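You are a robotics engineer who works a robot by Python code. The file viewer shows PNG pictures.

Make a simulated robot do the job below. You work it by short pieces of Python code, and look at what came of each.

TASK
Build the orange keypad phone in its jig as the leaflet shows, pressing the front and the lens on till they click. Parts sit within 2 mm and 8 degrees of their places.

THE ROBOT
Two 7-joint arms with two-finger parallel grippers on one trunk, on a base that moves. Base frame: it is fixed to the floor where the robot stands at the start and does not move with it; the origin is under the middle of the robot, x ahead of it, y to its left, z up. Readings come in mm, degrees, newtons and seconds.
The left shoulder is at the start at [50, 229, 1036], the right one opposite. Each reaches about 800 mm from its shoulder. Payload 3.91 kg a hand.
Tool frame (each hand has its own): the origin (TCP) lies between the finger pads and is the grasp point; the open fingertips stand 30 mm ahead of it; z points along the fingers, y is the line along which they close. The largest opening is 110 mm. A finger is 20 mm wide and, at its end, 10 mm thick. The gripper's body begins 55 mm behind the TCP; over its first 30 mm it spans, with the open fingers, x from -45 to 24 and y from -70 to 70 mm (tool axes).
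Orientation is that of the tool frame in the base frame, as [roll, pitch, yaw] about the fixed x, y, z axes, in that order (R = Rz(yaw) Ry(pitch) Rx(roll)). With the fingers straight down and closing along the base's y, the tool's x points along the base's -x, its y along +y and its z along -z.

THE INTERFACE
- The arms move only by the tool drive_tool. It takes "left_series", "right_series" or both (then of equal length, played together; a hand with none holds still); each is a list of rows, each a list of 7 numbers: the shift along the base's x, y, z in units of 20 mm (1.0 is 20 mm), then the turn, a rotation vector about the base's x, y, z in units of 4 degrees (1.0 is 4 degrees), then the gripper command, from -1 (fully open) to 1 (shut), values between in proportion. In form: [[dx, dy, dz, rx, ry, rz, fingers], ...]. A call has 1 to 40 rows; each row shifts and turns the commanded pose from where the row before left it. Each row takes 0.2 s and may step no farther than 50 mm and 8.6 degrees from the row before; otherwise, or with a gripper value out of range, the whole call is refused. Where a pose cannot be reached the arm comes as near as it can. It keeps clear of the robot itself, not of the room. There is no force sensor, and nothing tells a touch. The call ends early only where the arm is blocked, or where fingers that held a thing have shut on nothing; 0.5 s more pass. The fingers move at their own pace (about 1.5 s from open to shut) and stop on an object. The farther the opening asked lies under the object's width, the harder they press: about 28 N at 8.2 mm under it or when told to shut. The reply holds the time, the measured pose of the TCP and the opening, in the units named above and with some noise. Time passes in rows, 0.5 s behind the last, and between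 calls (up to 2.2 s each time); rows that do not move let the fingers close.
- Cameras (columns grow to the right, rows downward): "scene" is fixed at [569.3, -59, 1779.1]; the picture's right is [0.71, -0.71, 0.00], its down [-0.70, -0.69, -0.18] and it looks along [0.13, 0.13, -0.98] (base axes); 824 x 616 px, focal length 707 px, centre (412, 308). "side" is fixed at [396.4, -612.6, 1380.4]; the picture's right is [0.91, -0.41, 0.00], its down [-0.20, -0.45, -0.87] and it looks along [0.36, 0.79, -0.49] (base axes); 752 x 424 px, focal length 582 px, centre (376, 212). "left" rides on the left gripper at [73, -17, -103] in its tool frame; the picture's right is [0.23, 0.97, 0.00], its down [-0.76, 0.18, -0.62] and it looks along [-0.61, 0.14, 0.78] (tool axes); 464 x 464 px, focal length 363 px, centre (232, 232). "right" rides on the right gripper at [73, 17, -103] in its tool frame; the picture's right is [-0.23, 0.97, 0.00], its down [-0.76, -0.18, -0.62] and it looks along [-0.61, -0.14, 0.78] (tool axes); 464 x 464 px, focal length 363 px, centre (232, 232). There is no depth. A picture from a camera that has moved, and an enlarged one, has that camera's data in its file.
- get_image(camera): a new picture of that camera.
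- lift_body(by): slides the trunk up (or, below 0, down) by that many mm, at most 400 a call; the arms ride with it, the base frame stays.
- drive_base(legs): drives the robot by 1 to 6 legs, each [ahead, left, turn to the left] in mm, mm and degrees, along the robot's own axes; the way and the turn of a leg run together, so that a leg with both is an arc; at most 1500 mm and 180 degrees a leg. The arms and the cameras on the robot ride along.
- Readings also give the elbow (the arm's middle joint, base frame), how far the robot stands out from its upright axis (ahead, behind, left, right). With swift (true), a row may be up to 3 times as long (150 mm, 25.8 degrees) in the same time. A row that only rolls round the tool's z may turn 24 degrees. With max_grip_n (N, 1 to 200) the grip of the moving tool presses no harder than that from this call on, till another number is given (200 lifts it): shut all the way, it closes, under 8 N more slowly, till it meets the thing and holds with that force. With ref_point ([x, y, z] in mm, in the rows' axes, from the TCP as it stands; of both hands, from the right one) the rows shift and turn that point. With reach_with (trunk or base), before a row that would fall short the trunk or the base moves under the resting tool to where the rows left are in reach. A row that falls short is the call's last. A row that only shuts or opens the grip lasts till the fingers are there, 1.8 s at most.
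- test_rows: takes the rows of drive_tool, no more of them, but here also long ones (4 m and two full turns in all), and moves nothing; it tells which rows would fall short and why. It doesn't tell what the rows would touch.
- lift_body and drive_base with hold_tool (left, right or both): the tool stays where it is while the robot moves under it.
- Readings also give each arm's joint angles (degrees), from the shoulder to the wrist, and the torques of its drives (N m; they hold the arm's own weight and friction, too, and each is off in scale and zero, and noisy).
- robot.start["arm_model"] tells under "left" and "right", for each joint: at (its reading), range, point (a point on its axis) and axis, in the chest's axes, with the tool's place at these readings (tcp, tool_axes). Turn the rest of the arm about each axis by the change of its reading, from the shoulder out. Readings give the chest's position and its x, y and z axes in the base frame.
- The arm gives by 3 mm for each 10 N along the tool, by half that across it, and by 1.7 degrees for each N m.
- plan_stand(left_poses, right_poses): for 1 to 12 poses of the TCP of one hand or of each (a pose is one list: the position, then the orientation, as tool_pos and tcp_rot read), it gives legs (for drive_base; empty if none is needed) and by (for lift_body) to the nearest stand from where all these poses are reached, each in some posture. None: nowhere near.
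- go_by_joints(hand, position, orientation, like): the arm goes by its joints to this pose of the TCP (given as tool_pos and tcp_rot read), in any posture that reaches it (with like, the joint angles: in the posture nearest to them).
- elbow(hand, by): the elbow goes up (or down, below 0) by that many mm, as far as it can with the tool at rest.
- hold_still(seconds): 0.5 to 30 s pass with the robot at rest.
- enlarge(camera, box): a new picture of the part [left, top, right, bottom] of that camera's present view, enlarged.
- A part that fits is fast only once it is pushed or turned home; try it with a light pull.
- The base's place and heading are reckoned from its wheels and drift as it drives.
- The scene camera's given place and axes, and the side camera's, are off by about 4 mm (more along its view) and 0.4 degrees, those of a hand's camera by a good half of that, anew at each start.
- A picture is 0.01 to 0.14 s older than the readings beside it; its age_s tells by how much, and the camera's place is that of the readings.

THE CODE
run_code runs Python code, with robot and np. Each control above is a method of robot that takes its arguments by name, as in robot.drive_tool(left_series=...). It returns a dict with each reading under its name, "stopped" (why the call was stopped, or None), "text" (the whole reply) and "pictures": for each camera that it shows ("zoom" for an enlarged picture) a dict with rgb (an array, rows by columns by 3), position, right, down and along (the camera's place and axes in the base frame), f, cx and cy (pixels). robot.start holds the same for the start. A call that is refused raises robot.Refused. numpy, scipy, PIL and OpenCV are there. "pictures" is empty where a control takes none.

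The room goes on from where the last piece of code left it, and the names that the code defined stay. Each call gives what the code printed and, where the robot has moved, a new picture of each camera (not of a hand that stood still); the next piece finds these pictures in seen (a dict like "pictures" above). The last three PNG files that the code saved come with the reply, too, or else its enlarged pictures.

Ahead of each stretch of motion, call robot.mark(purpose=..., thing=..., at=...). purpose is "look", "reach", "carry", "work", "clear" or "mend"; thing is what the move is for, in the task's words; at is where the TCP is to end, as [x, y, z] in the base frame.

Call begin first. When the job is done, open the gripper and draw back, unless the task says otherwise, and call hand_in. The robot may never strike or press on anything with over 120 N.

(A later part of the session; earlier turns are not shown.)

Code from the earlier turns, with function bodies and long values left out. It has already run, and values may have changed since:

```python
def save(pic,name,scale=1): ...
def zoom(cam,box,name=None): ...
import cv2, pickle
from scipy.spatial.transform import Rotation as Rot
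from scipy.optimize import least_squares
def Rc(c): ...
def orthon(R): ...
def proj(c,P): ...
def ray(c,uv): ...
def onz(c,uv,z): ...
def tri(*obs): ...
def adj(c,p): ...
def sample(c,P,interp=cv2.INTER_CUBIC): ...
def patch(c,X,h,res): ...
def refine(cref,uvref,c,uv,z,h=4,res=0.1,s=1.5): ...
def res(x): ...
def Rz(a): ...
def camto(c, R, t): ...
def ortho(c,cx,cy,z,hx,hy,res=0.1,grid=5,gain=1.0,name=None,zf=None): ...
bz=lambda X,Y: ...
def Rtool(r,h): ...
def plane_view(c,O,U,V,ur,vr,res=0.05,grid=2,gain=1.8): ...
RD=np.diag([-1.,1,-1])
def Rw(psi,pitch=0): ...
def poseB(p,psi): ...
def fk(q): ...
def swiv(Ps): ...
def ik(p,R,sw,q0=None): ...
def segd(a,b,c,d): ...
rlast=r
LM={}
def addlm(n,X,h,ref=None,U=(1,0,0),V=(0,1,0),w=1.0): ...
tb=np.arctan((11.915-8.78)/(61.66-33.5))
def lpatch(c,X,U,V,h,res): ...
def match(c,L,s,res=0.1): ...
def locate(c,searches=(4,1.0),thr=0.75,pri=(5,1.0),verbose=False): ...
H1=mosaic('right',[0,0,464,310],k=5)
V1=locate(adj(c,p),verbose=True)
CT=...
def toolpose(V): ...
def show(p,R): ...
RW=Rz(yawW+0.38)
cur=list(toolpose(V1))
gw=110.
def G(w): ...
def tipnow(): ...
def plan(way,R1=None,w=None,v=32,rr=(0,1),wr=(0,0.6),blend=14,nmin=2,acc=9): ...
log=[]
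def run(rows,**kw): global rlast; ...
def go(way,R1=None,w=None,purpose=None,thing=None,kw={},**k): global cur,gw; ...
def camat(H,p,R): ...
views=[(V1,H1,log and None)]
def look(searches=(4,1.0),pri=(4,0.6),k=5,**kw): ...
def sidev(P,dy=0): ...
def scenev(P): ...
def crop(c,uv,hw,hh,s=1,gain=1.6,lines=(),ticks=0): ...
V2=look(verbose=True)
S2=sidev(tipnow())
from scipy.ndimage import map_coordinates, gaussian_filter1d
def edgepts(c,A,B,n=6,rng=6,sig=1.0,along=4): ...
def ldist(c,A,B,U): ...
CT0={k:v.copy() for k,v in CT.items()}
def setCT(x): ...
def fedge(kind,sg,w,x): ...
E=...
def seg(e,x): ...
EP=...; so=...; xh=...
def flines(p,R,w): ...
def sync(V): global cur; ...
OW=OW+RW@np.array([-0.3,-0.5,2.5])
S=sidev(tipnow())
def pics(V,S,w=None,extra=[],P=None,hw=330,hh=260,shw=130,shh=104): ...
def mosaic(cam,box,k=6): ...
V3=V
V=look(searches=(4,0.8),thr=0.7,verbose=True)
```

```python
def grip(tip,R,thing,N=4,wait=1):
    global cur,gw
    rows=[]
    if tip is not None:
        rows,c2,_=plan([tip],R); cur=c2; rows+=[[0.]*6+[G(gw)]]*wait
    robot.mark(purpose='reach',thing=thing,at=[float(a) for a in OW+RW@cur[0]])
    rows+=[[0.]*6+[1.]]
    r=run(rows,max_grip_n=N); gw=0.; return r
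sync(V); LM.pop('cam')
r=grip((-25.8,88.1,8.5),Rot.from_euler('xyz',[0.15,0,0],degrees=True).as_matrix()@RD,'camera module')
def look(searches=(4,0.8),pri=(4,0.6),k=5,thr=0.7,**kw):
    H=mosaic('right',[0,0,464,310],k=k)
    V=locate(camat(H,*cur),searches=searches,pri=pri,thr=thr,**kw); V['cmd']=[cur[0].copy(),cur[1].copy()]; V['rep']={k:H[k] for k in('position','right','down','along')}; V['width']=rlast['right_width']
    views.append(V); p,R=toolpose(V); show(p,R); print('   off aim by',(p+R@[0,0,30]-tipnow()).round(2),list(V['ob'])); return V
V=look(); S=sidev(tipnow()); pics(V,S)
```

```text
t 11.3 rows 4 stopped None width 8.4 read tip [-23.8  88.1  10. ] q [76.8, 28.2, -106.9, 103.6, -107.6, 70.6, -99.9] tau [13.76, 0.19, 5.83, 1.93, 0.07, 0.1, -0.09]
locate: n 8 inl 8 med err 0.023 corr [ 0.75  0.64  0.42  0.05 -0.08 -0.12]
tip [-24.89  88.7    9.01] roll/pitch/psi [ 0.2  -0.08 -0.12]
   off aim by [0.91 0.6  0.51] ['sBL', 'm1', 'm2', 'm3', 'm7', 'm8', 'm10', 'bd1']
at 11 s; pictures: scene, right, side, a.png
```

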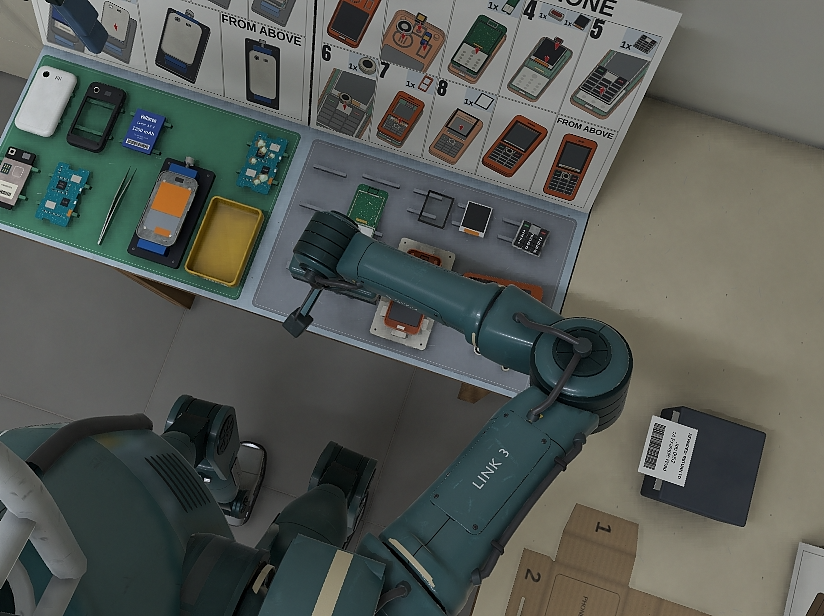

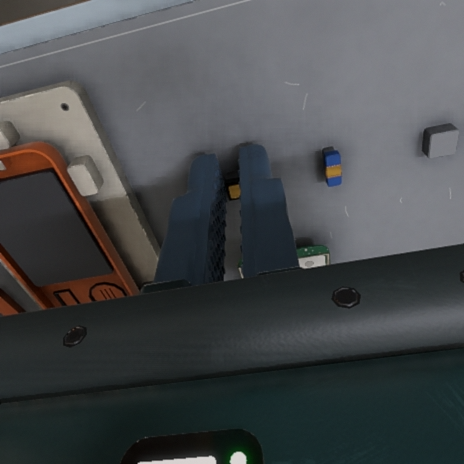

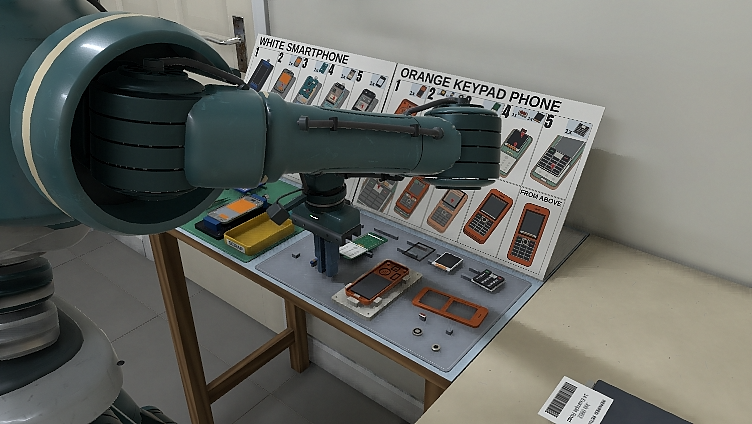

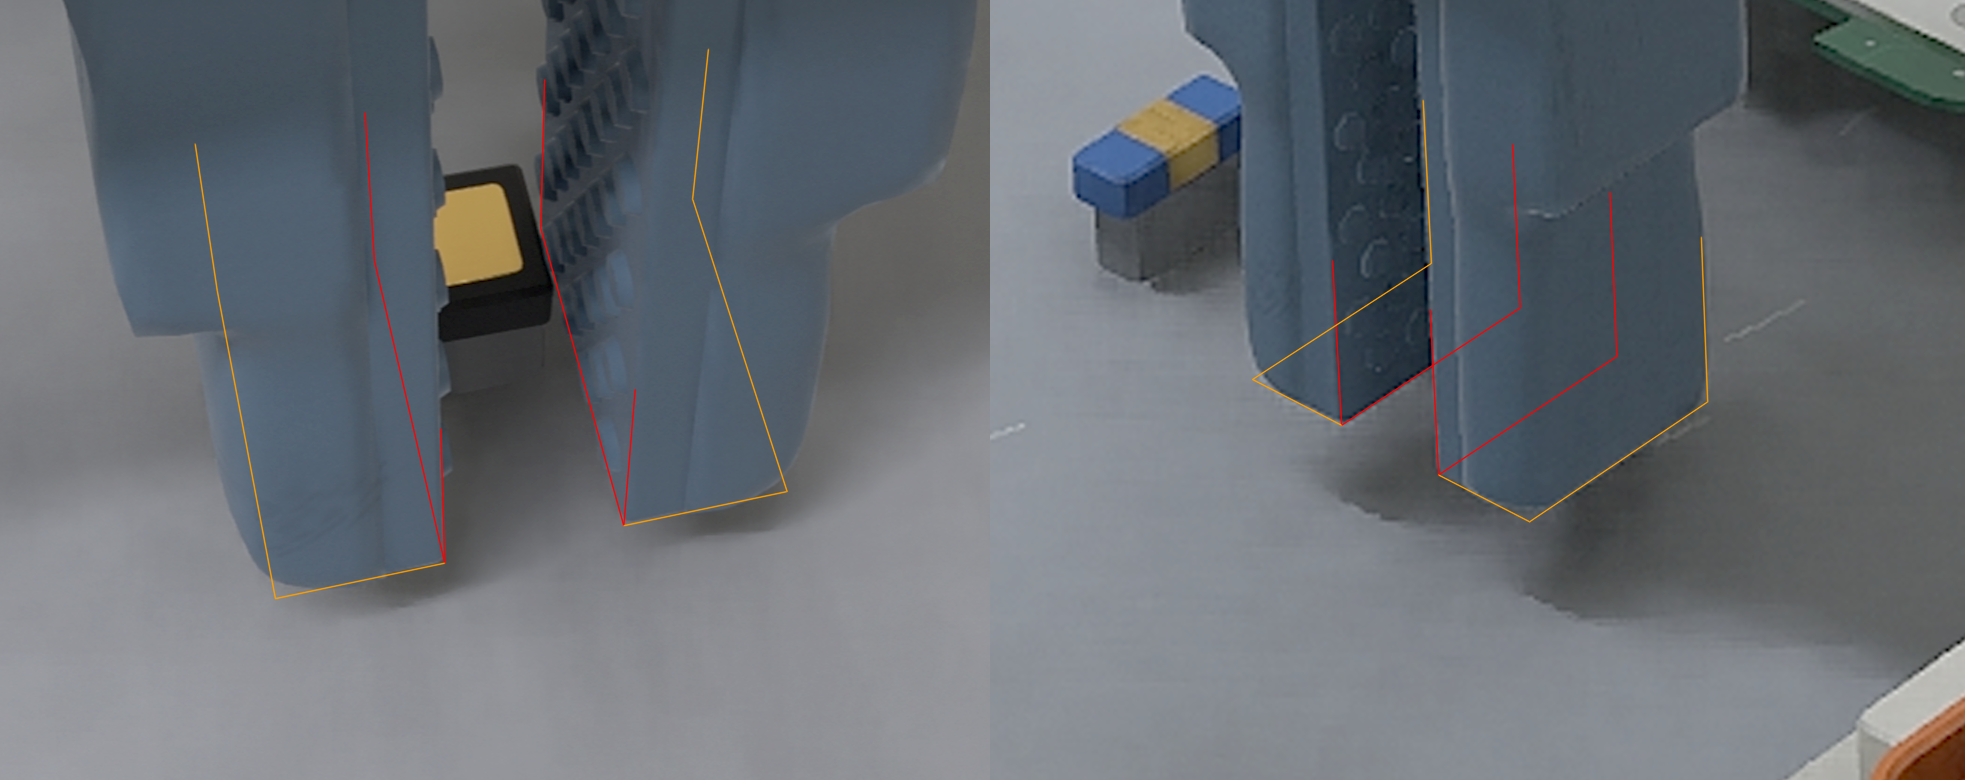

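```python
def go(way,R1=None,w=None,purpose=None,thing=None,kw={},settle=2,**k):
    global cur,gw
    rows,c2,w1=plan(way,R1,w,**k); rows+=[[0.]*6+[G(w1)]]*settle
    if purpose: robot.mark(purpose=purpose,thing=thing,at=[float(a) for a in OW+RW@c2[0]])
    r=run(rows,**kw); cur=c2; gw=w1; return r
def rect(c,hx,hy,z,yaw=0,col=(0,255,0)):
    return ([np.array([c[0],c[1],z])+Rz(yaw)@np.array([a*hx,b*hy,0]) for a,b in[(1,1),(1,-1),(-1,-1),(-1,1),(1,1)]],col)
Vg=V; sync(V)
r=go([(-24.9,88.7,42),(38.2,0,42),(38.2,0,24)],Rot.from_euler('xyz',[0.1,0,0],degrees=True).as_matrix()@RD,purpose='carry',thing='camera module',acc=6)
V=look(); S=sidev(tipnow()); pics(V,S)
def orth2(cs,c,z,hx,hy,res=0.04,grid=2,name='b.png',gain=1.7):
    zs=z if isinstance(z,(list,tuple)) else [z]*len(cs); ccs=c if isinstance(c,list) else [c]*len(cs)
    save(np.hstack([ortho(k,cc[0],cc[1],zz,hx,hy,res=res,grid=grid,gain=gain) for k,zz,cc in zip(cs,zs,ccs)]),name)
def tipof(V):
    p,R=toolpose(V); return p+R@[0,0,30]
orth2([Vg,V],[(-16,88),(47,0)],[10.55,10.55+tipof(V)[2]-tipof(Vg)[2]],10,10,res=0.03)
```

```text
t 14.4 rows 15 stopped None width 8.7 read tip [38.9 -0.4 24.9] q [79.4, 38.5, -104.9, 96.2, -101.4, 69.8, -119.3] tau [14.28, 0.61, 6.05, 1.17, 0.09, 0.17, -0.09]
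locate: n 5 inl 5 med err 0.033 corr [-0.04  0.06 -0.45 -0.28 -0.06 -0.08]
tip [38.27 -0.7  23.7 ] roll/pitch/psi [-0.18 -0.06 -0.08]
   off aim by [ 0.07 -0.7  -0.3 ] ['sTL', 'm0', 'm5', 'm9', 'bd3']
at 14 s; pictures: scene, right, side, a.png, b.png
```

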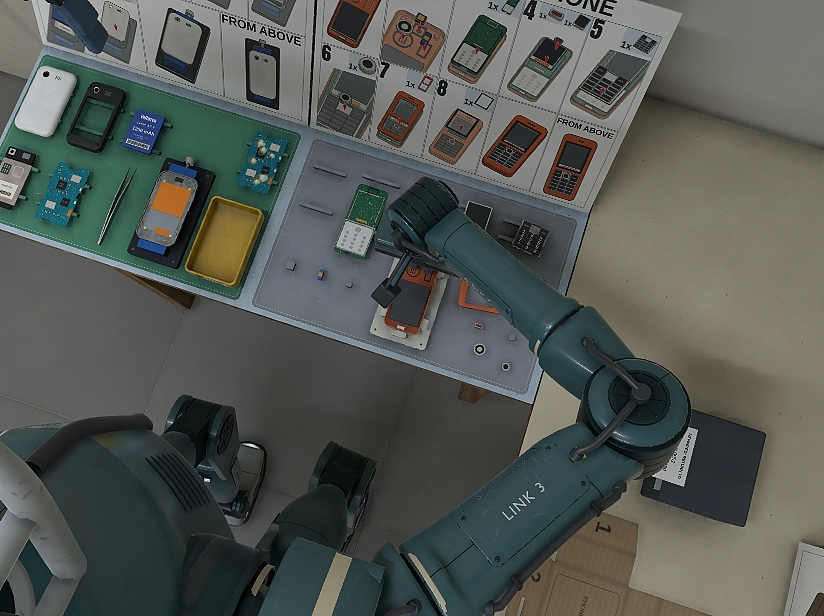

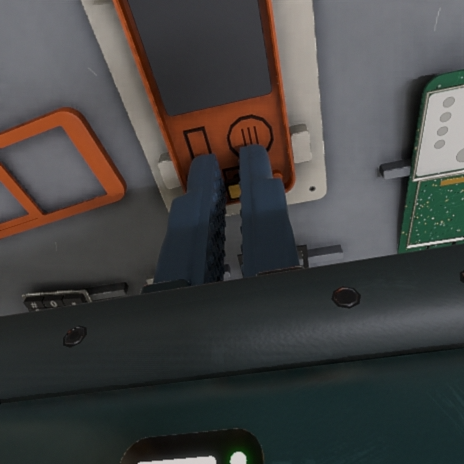

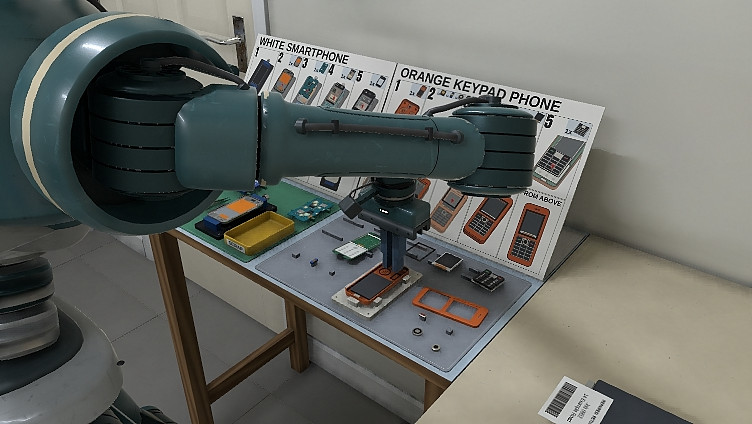

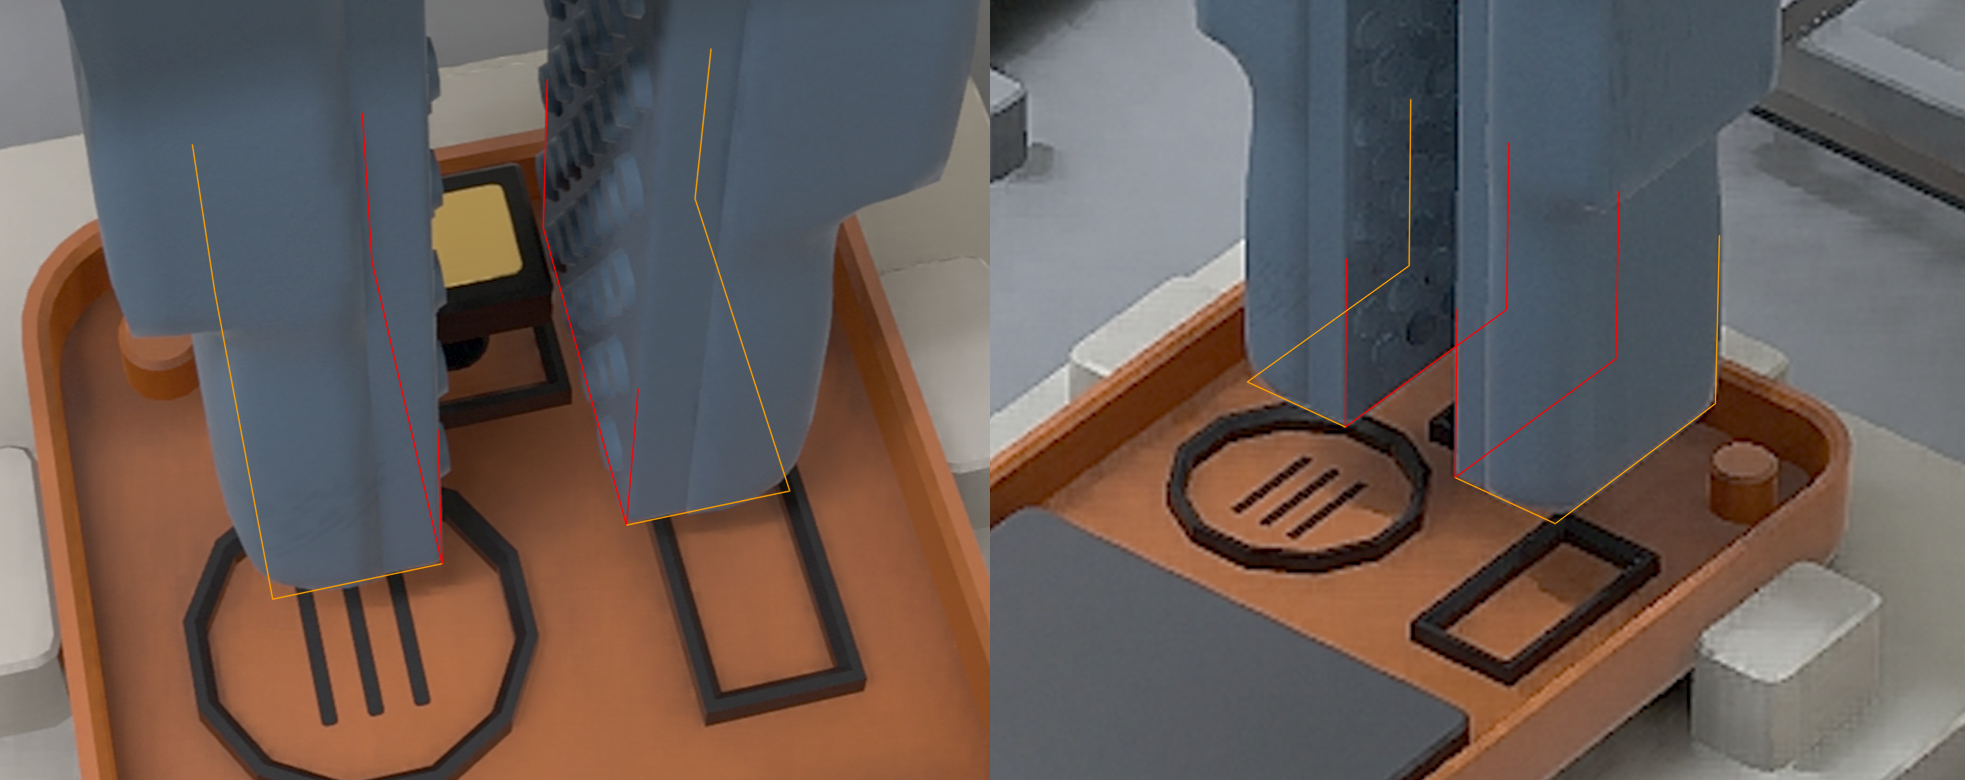

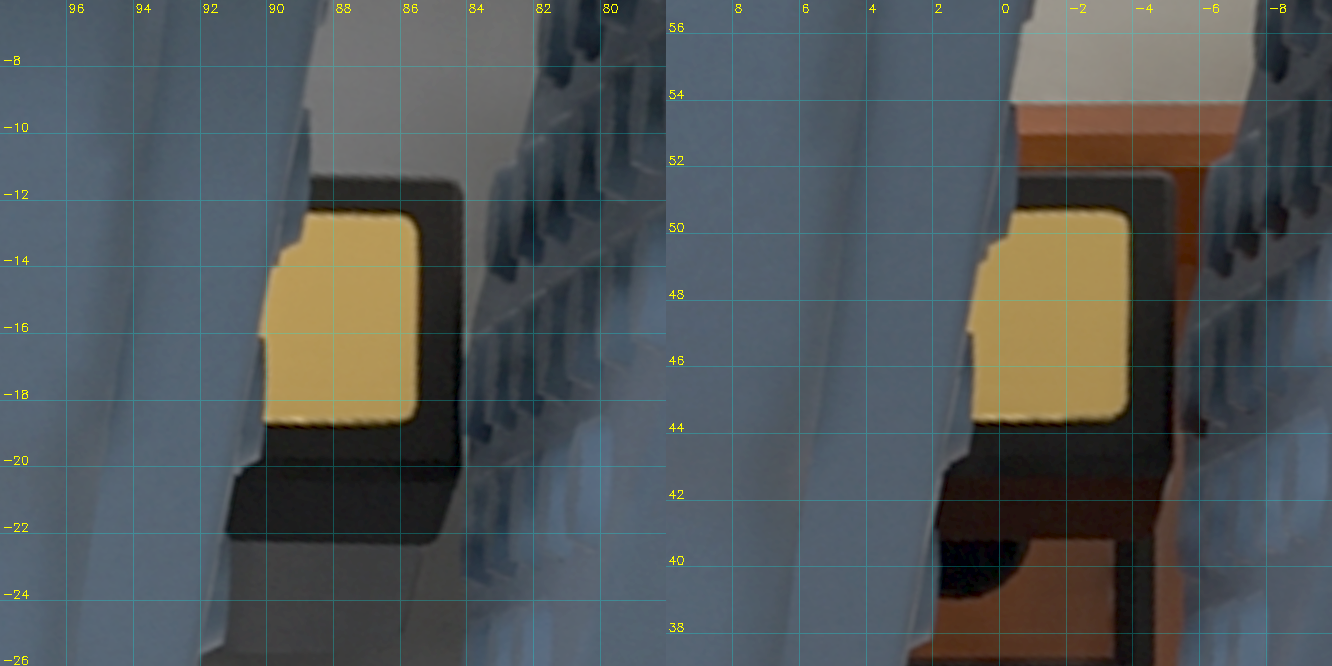

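```python
def Re(roll=0,pitch=0,psi=0): return Rot.from_euler('xyz',[roll,pitch,psi],degrees=True).as_matrix()@RD
# more landmarks: corners of the battery, of the front's windows, board marks
addlm('bat1',[11.2,20.2,18.5],2.0,ref=V,w=0.4); addlm('bat2',[11.2,-20.2,18.5],2.0,ref=V,w=0.4)
for k in('bat1','bat2'): LM.pop(k)
for n,(X,Y) in {'bg1':(76.2,94),'bg2':(76.2,110),'bs1':(87,89),'bs2':(104.5,99),'bs3':(83.5,88),'bs4':(116,89),'bd4':(53.2,89.6)}.items():
    addlm(n,[X,Y,bz(X,Y)+(0.45 if n[:2]=='bg' else 0.0)],3,U=(np.cos(tb),0,-np.sin(tb)),w=0.5,ref=V1)
sync(V)
r=go([(37.85,0.05,17.9)],Re(0,0,0.1),purpose='carry',thing='camera module',acc=3)
V=look(); S=sidev(tipnow()); pics(V,S)
```

```text
t 15.7 rows 6 stopped None width 8.7 read tip [39.4  0.2 19.6] q [78.6, 38.3, -104.9, 95.4, -101.5, 69.0, -120.2] tau [14.23, 1.15, 5.77, 1.17, 0.1, 0.13, -0.14]
locate: n 10 inl 10 med err 0.022 corr [ 0.68 -0.51 -0.15  0.31  0.06  0.3 ]
tip [38.48  0.65 17.59] roll/pitch/psi [0.31 0.06 0.4 ]
   off aim by [ 0.63  0.6  -0.31] ['sTL', 'm0', 'm5', 'm9', 'bd3', 'bg1', 'bs1', 'bs2', 'bs3', 'bd4']
at 16 s; pictures: scene, right, side, a.png
```

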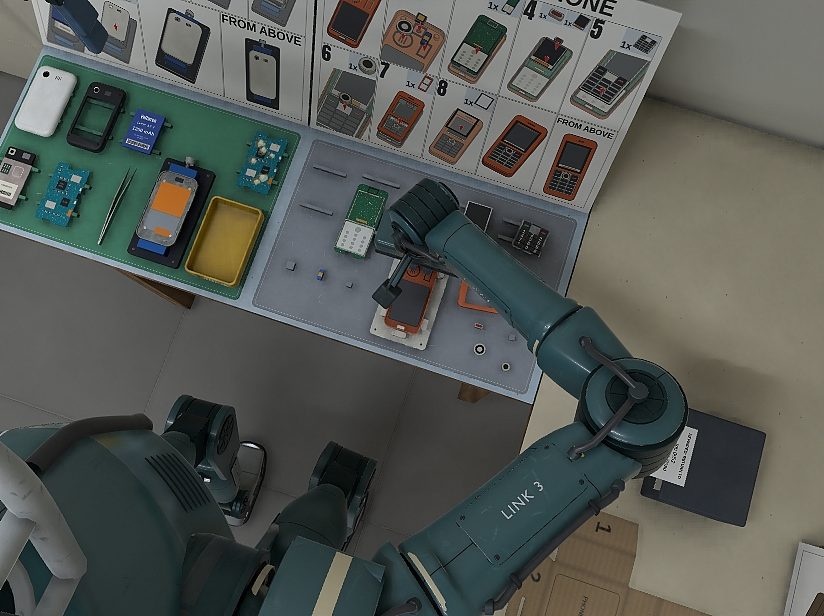

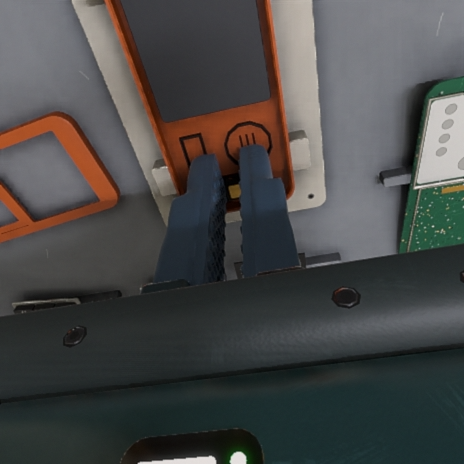

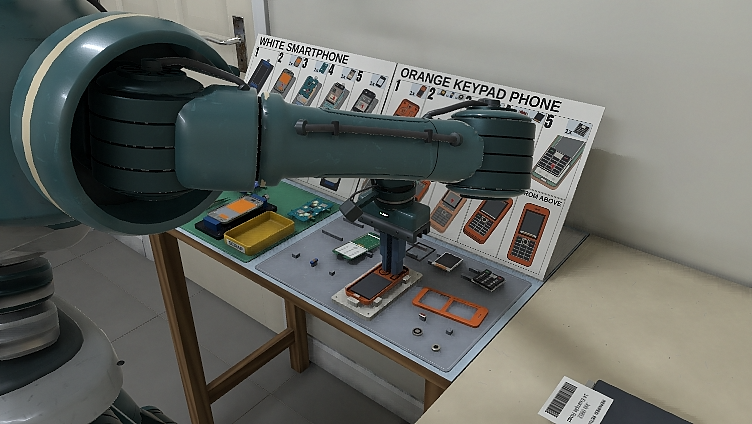

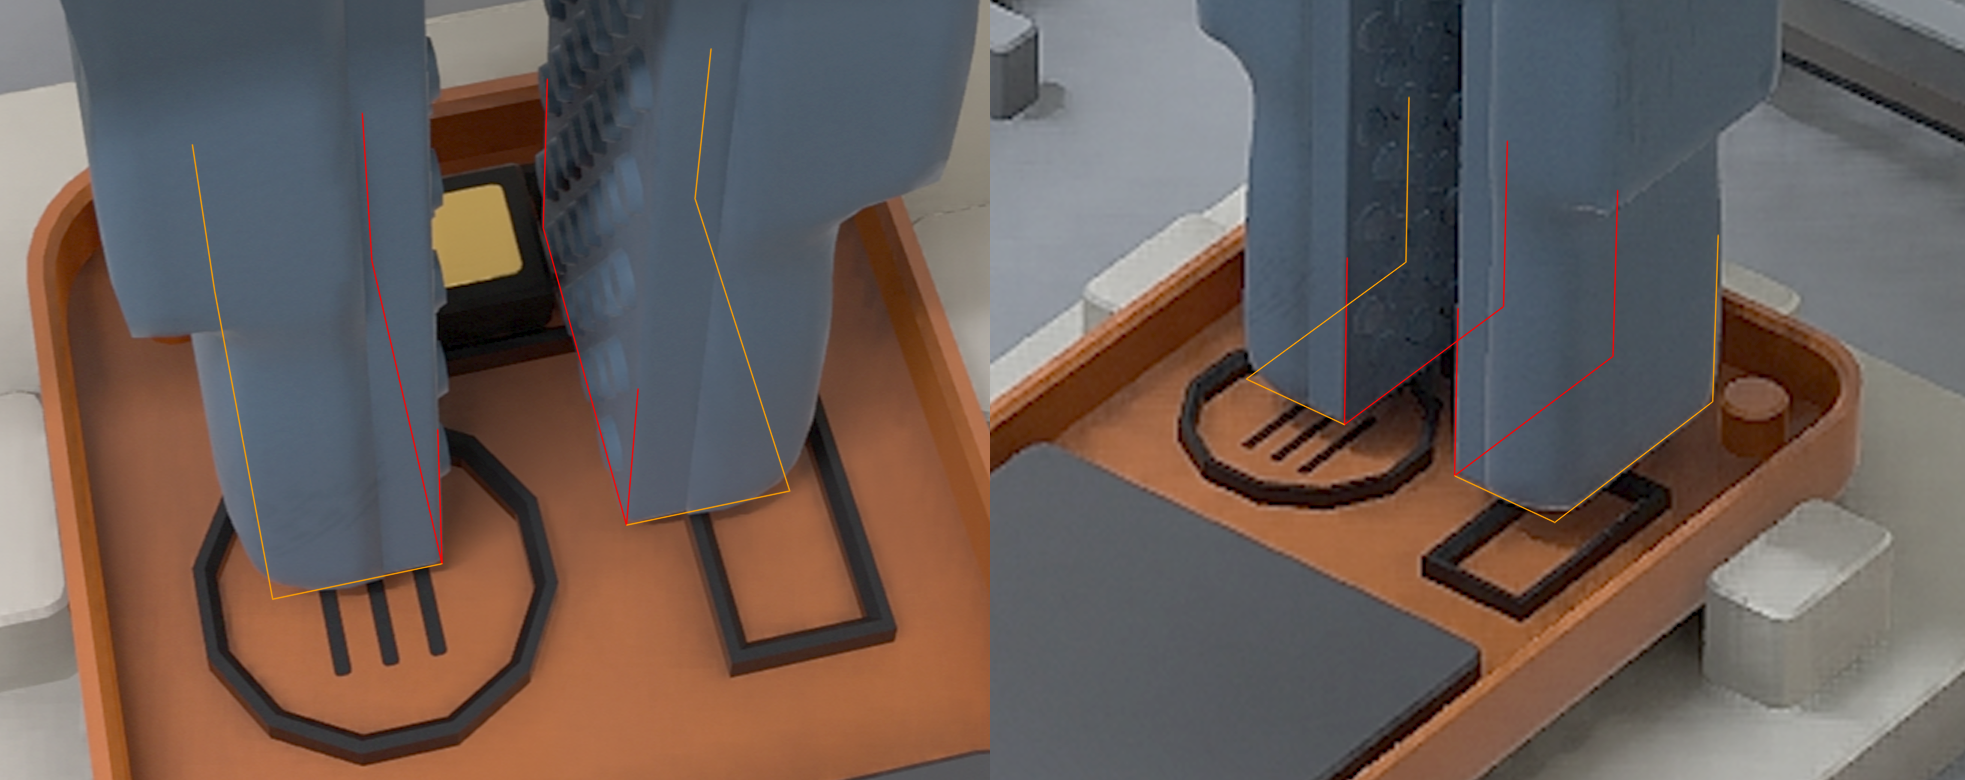

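```python
sync(V)
r=go([(37.95,0.15,17.6)],None,purpose='carry',thing='camera module',acc=3,settle=1)
V=look()
```

```text
t 16.4 rows 3 stopped None width 8.7 read tip [37.9  0.4 18.5] q [78.6, 38.4, -104.9, 95.6, -101.6, 69.0, -120.1] tau [14.25, 1.17, 6.36, 1.03, 0.07, 0.13, -0.13]
locate: n 10 inl 10 med err 0.027 corr [-0.42  0.18 -0.13 -0.01 -0.04 -0.  ]
tip [37.62  0.31 17.53] roll/pitch/psi [0.3  0.02 0.4 ]
   off aim by [-0.33  0.16 -0.07] ['sTL', 'm0', 'm5', 'm9', 'bd3', 'bg1', 'bs1', 'bs2', 'bs3', 'bd4']
at 16 s; pictures: scene, side, 334_zoom.png, 335_zoom.png, 336_zoom.png
```

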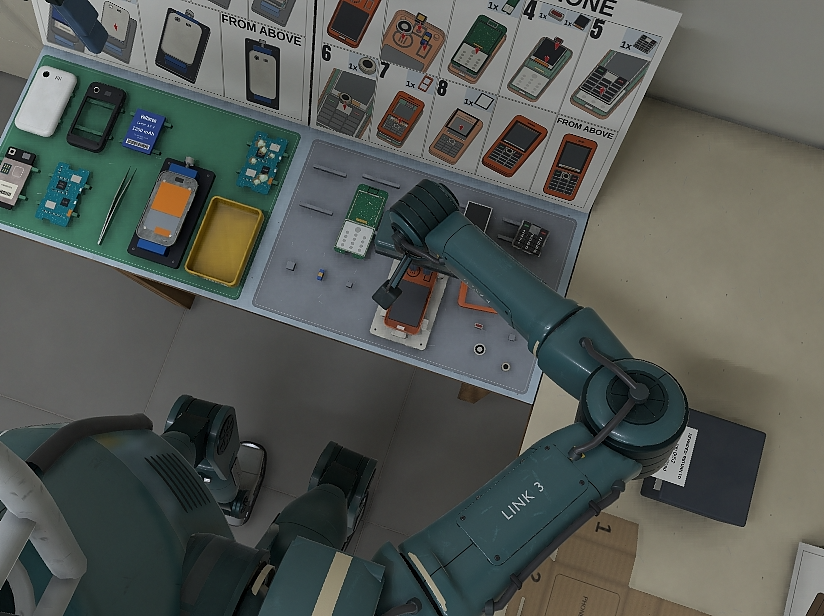

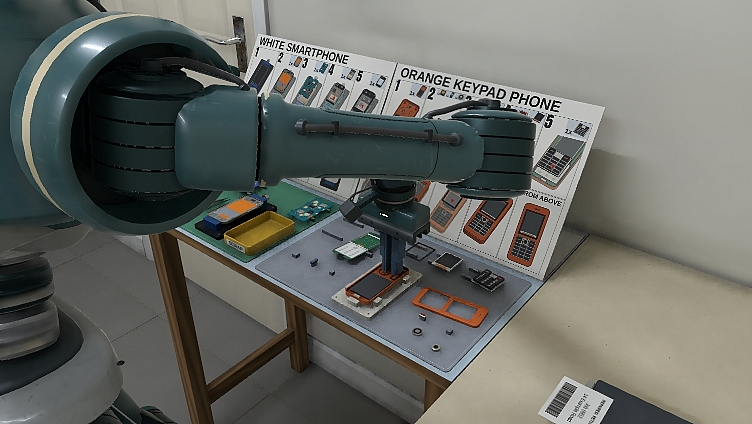

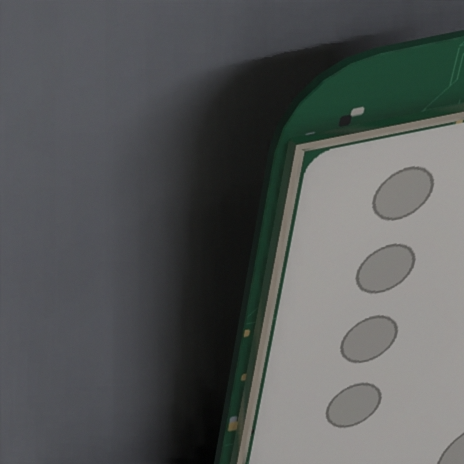

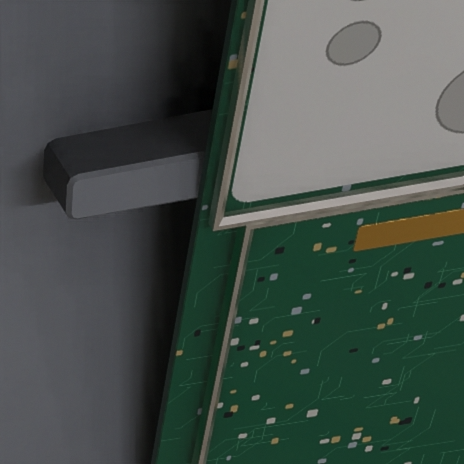

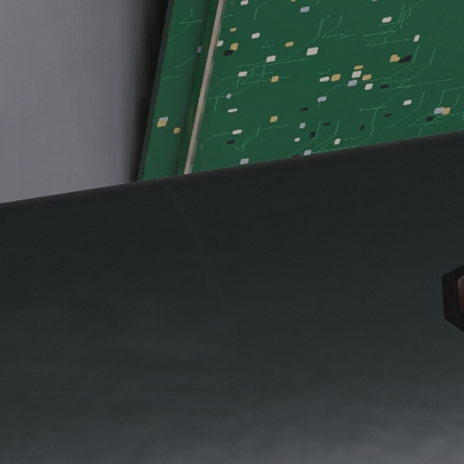

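```python
def release(w,thing,n=1):
    global gw
    robot.mark(purpose='clear',thing=thing,at=[float(a) for a in OW+RW@cur[0]])
    r=run([[0.]*6+[G(w)]]*n); gw=w; return r
sync(V); release(12.2,'camera module'); LM.pop('hole')
V=look(); S=sidev(tipnow()); pics(V,S,extra=[rect((47,0),3.15,3.15,18.55)])
```

```text
t 17.1 rows 1 stopped None width 12.8 read tip [37.9  0.3 18.5] q [78.6, 38.4, -104.9, 95.6, -101.6, 69.0, -120.1] tau [14.26, 0.65, 6.07, 1.2, 0.08, 0.16, -0.09]
locate: n 10 inl 10 med err 0.026 corr [-0.06 -0.09 -0.05  0.01  0.03 -0.01]
tip [37.48  0.22 17.44] roll/pitch/psi [0.3  0.05 0.39]
   off aim by [-0.14 -0.09 -0.09] ['sTL', 'm0', 'm5', 'm9', 'bd3', 'bg1', 'bs1', 'bs2', 'bs3', 'bd4']
at 17 s; pictures: scene, right, side, a.png
```

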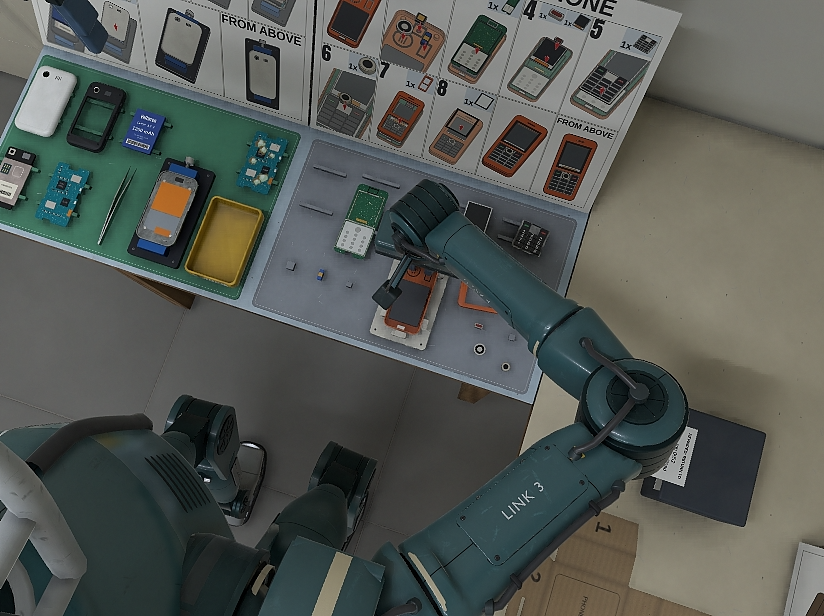

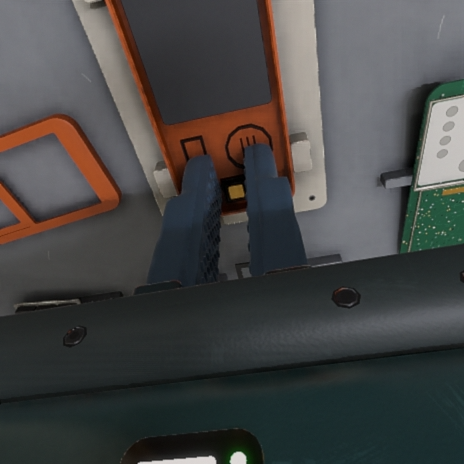

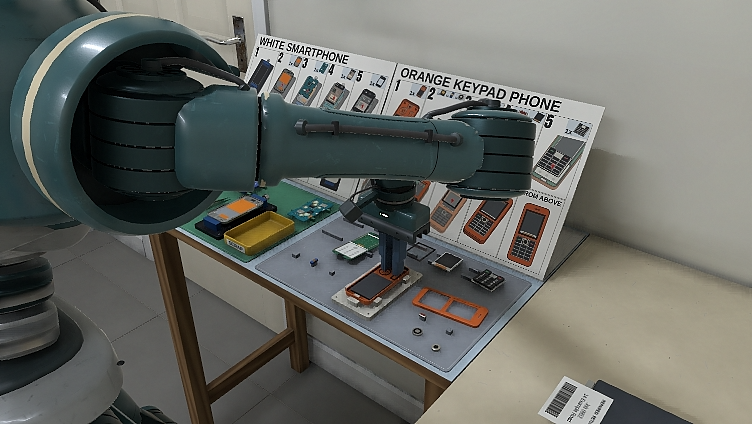

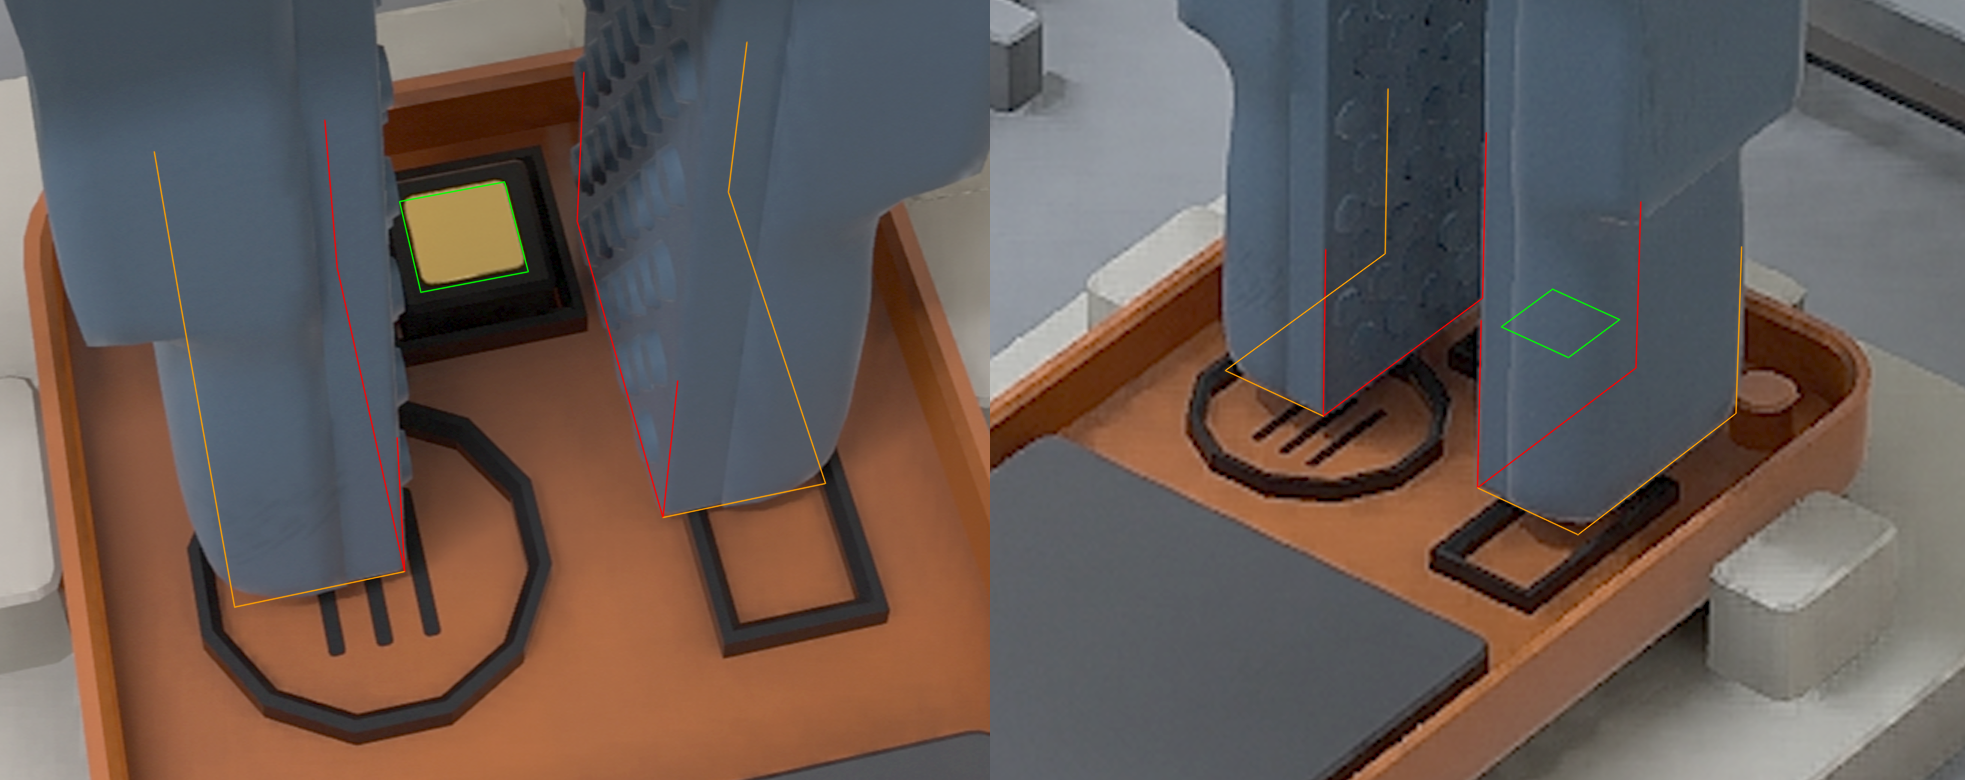

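```python
sync(V); t=tipnow()
r=go([(t[0],t[1],48),(-16.2,133.1,48),(-16.2,133.1,14)],Re(0,0,-90),w=22,wr=(0.3,0.7),rr=(0.08,0.92),purpose='reach',thing='vibration motor',acc=6)
V=look(); S=sidev(tipnow()); pics(V,S,extra=[rect((-16.2,130.1),7.5,3,10)])
orth2([V],(-16.2,130.1),10.0,10,10,res=0.03)
```

```text
t 21.6 rows 22 stopped None width 21.4 read tip [-16.2 133.5  16.4] q [72.4, 21.0, -99.6, 97.5, -108.7, 77.1, -10.1] tau [14.09, -0.3, 6.25, 2.16, 0.08, 0.19, -0.1]
locate: n 11 inl 11 med err 0.030 corr [ 0.9   0.78  1.32 -0.15  0.25  0.02]
tip [-15.86 133.52  15.59] roll/pitch/psi [ -0.25  -0.15 -89.98]
   off aim by [0.34 0.42 1.59] ['m10', 'm11', 'm17', 'mcBL', 'bdot', 'bd1', 'bd3', 'bg1', 'bg2', 'bs3', 'bd4']
at 22 s; pictures: scene, right, side, a.png, b.png
```

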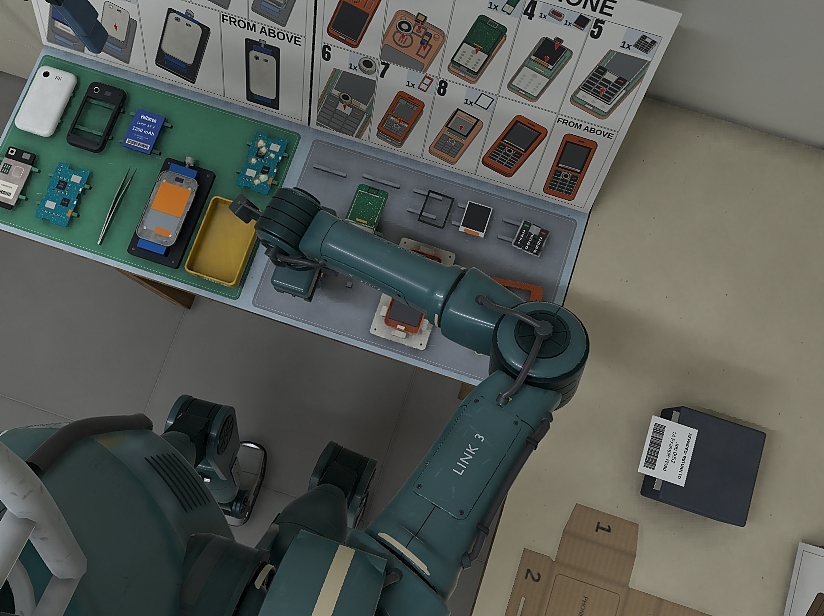

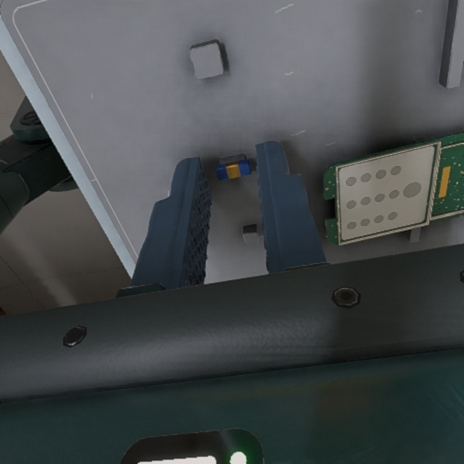

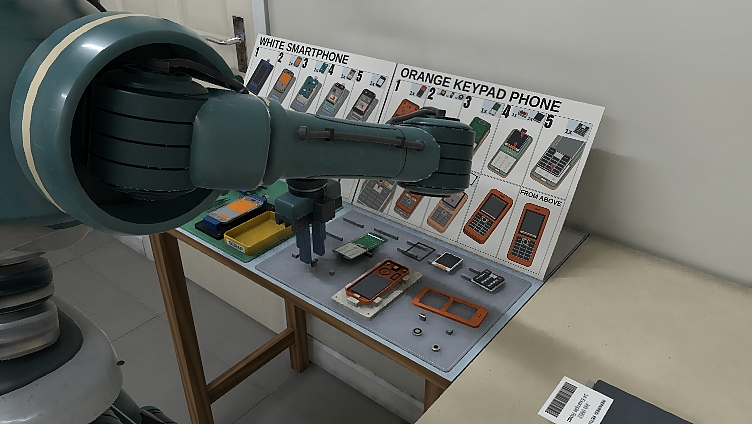

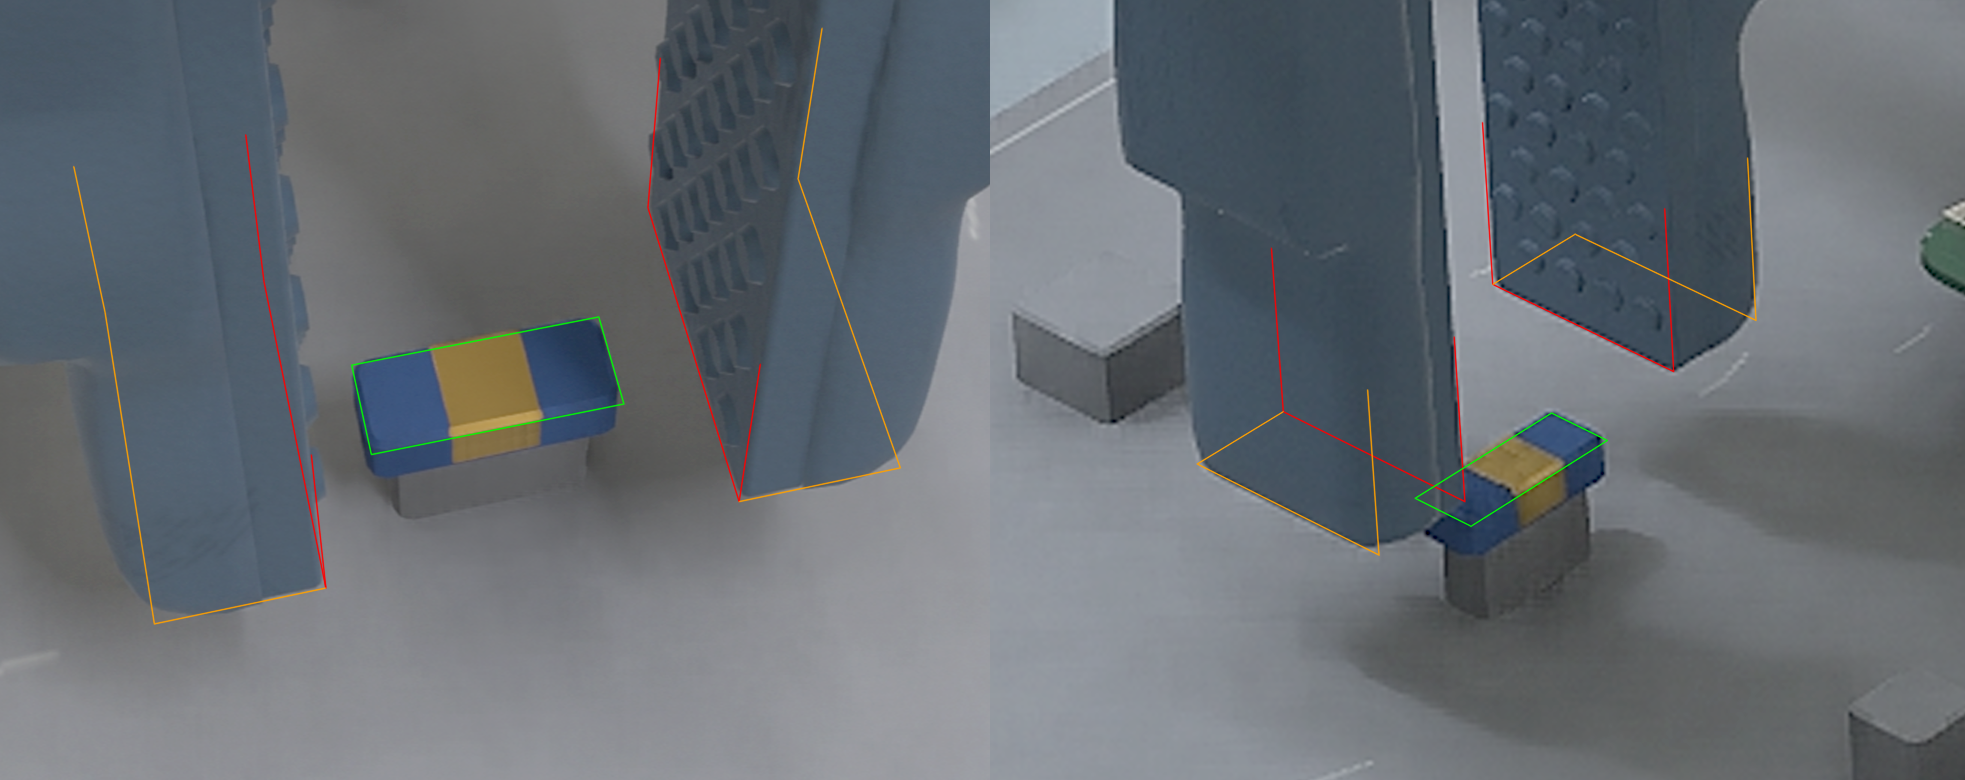

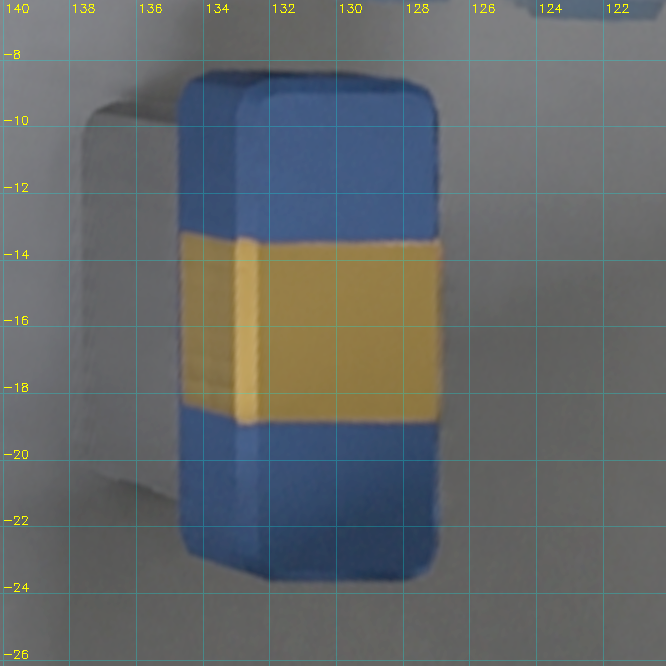

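```python
sync(V)
r=go([(-16.1,133.1,8.95)],Re(-0.1,-0.05,-90),purpose='reach',thing='vibration motor',acc=3)
V=look(); S=sidev(tipnow()); pics(V,S,extra=[rect((-16.1,130.0),7.5,3,10.3)])
print([l['chest position'] for l in log])
```

```text
t 22.9 rows 6 stopped None width 21.4 read tip [-15.  132.7   8.6] q [71.6, 20.8, -100.1, 96.7, -109.4, 76.3, -10.4] tau [14.32, 0.15, 5.79, 2.22, 0.11, 0.11, -0.03]
locate: n 9 inl 9 med err 0.027 corr [ 0.24 -0.25 -1.92 -0.11  0.09  0.07]
tip [-15.99 132.57   7.2 ] roll/pitch/psi [ -0.19  -0.16 -89.93]
   off aim by [ 0.11 -0.53 -1.75] ['m10', 'm11', 'm17', 'bdot', 'bd1', 'bd3', 'bg1', 'bg2', 'bd4']
[[258.2, 52.4, 1202.5], [258.3, 52.4, 1202.5], [258.3, 52.4, 1202.5], [258.2, 52.4, 1202.5], [258.3, 52.4, 1202.5], [258.2, 52.4, 1202.5], [258.3, 52.4, 1202.5], [258.2, 52.4, 1202.5], [258.3, 52.4, 1202.5]]
at 23 s; pictures: scene, right, side, a.png
```

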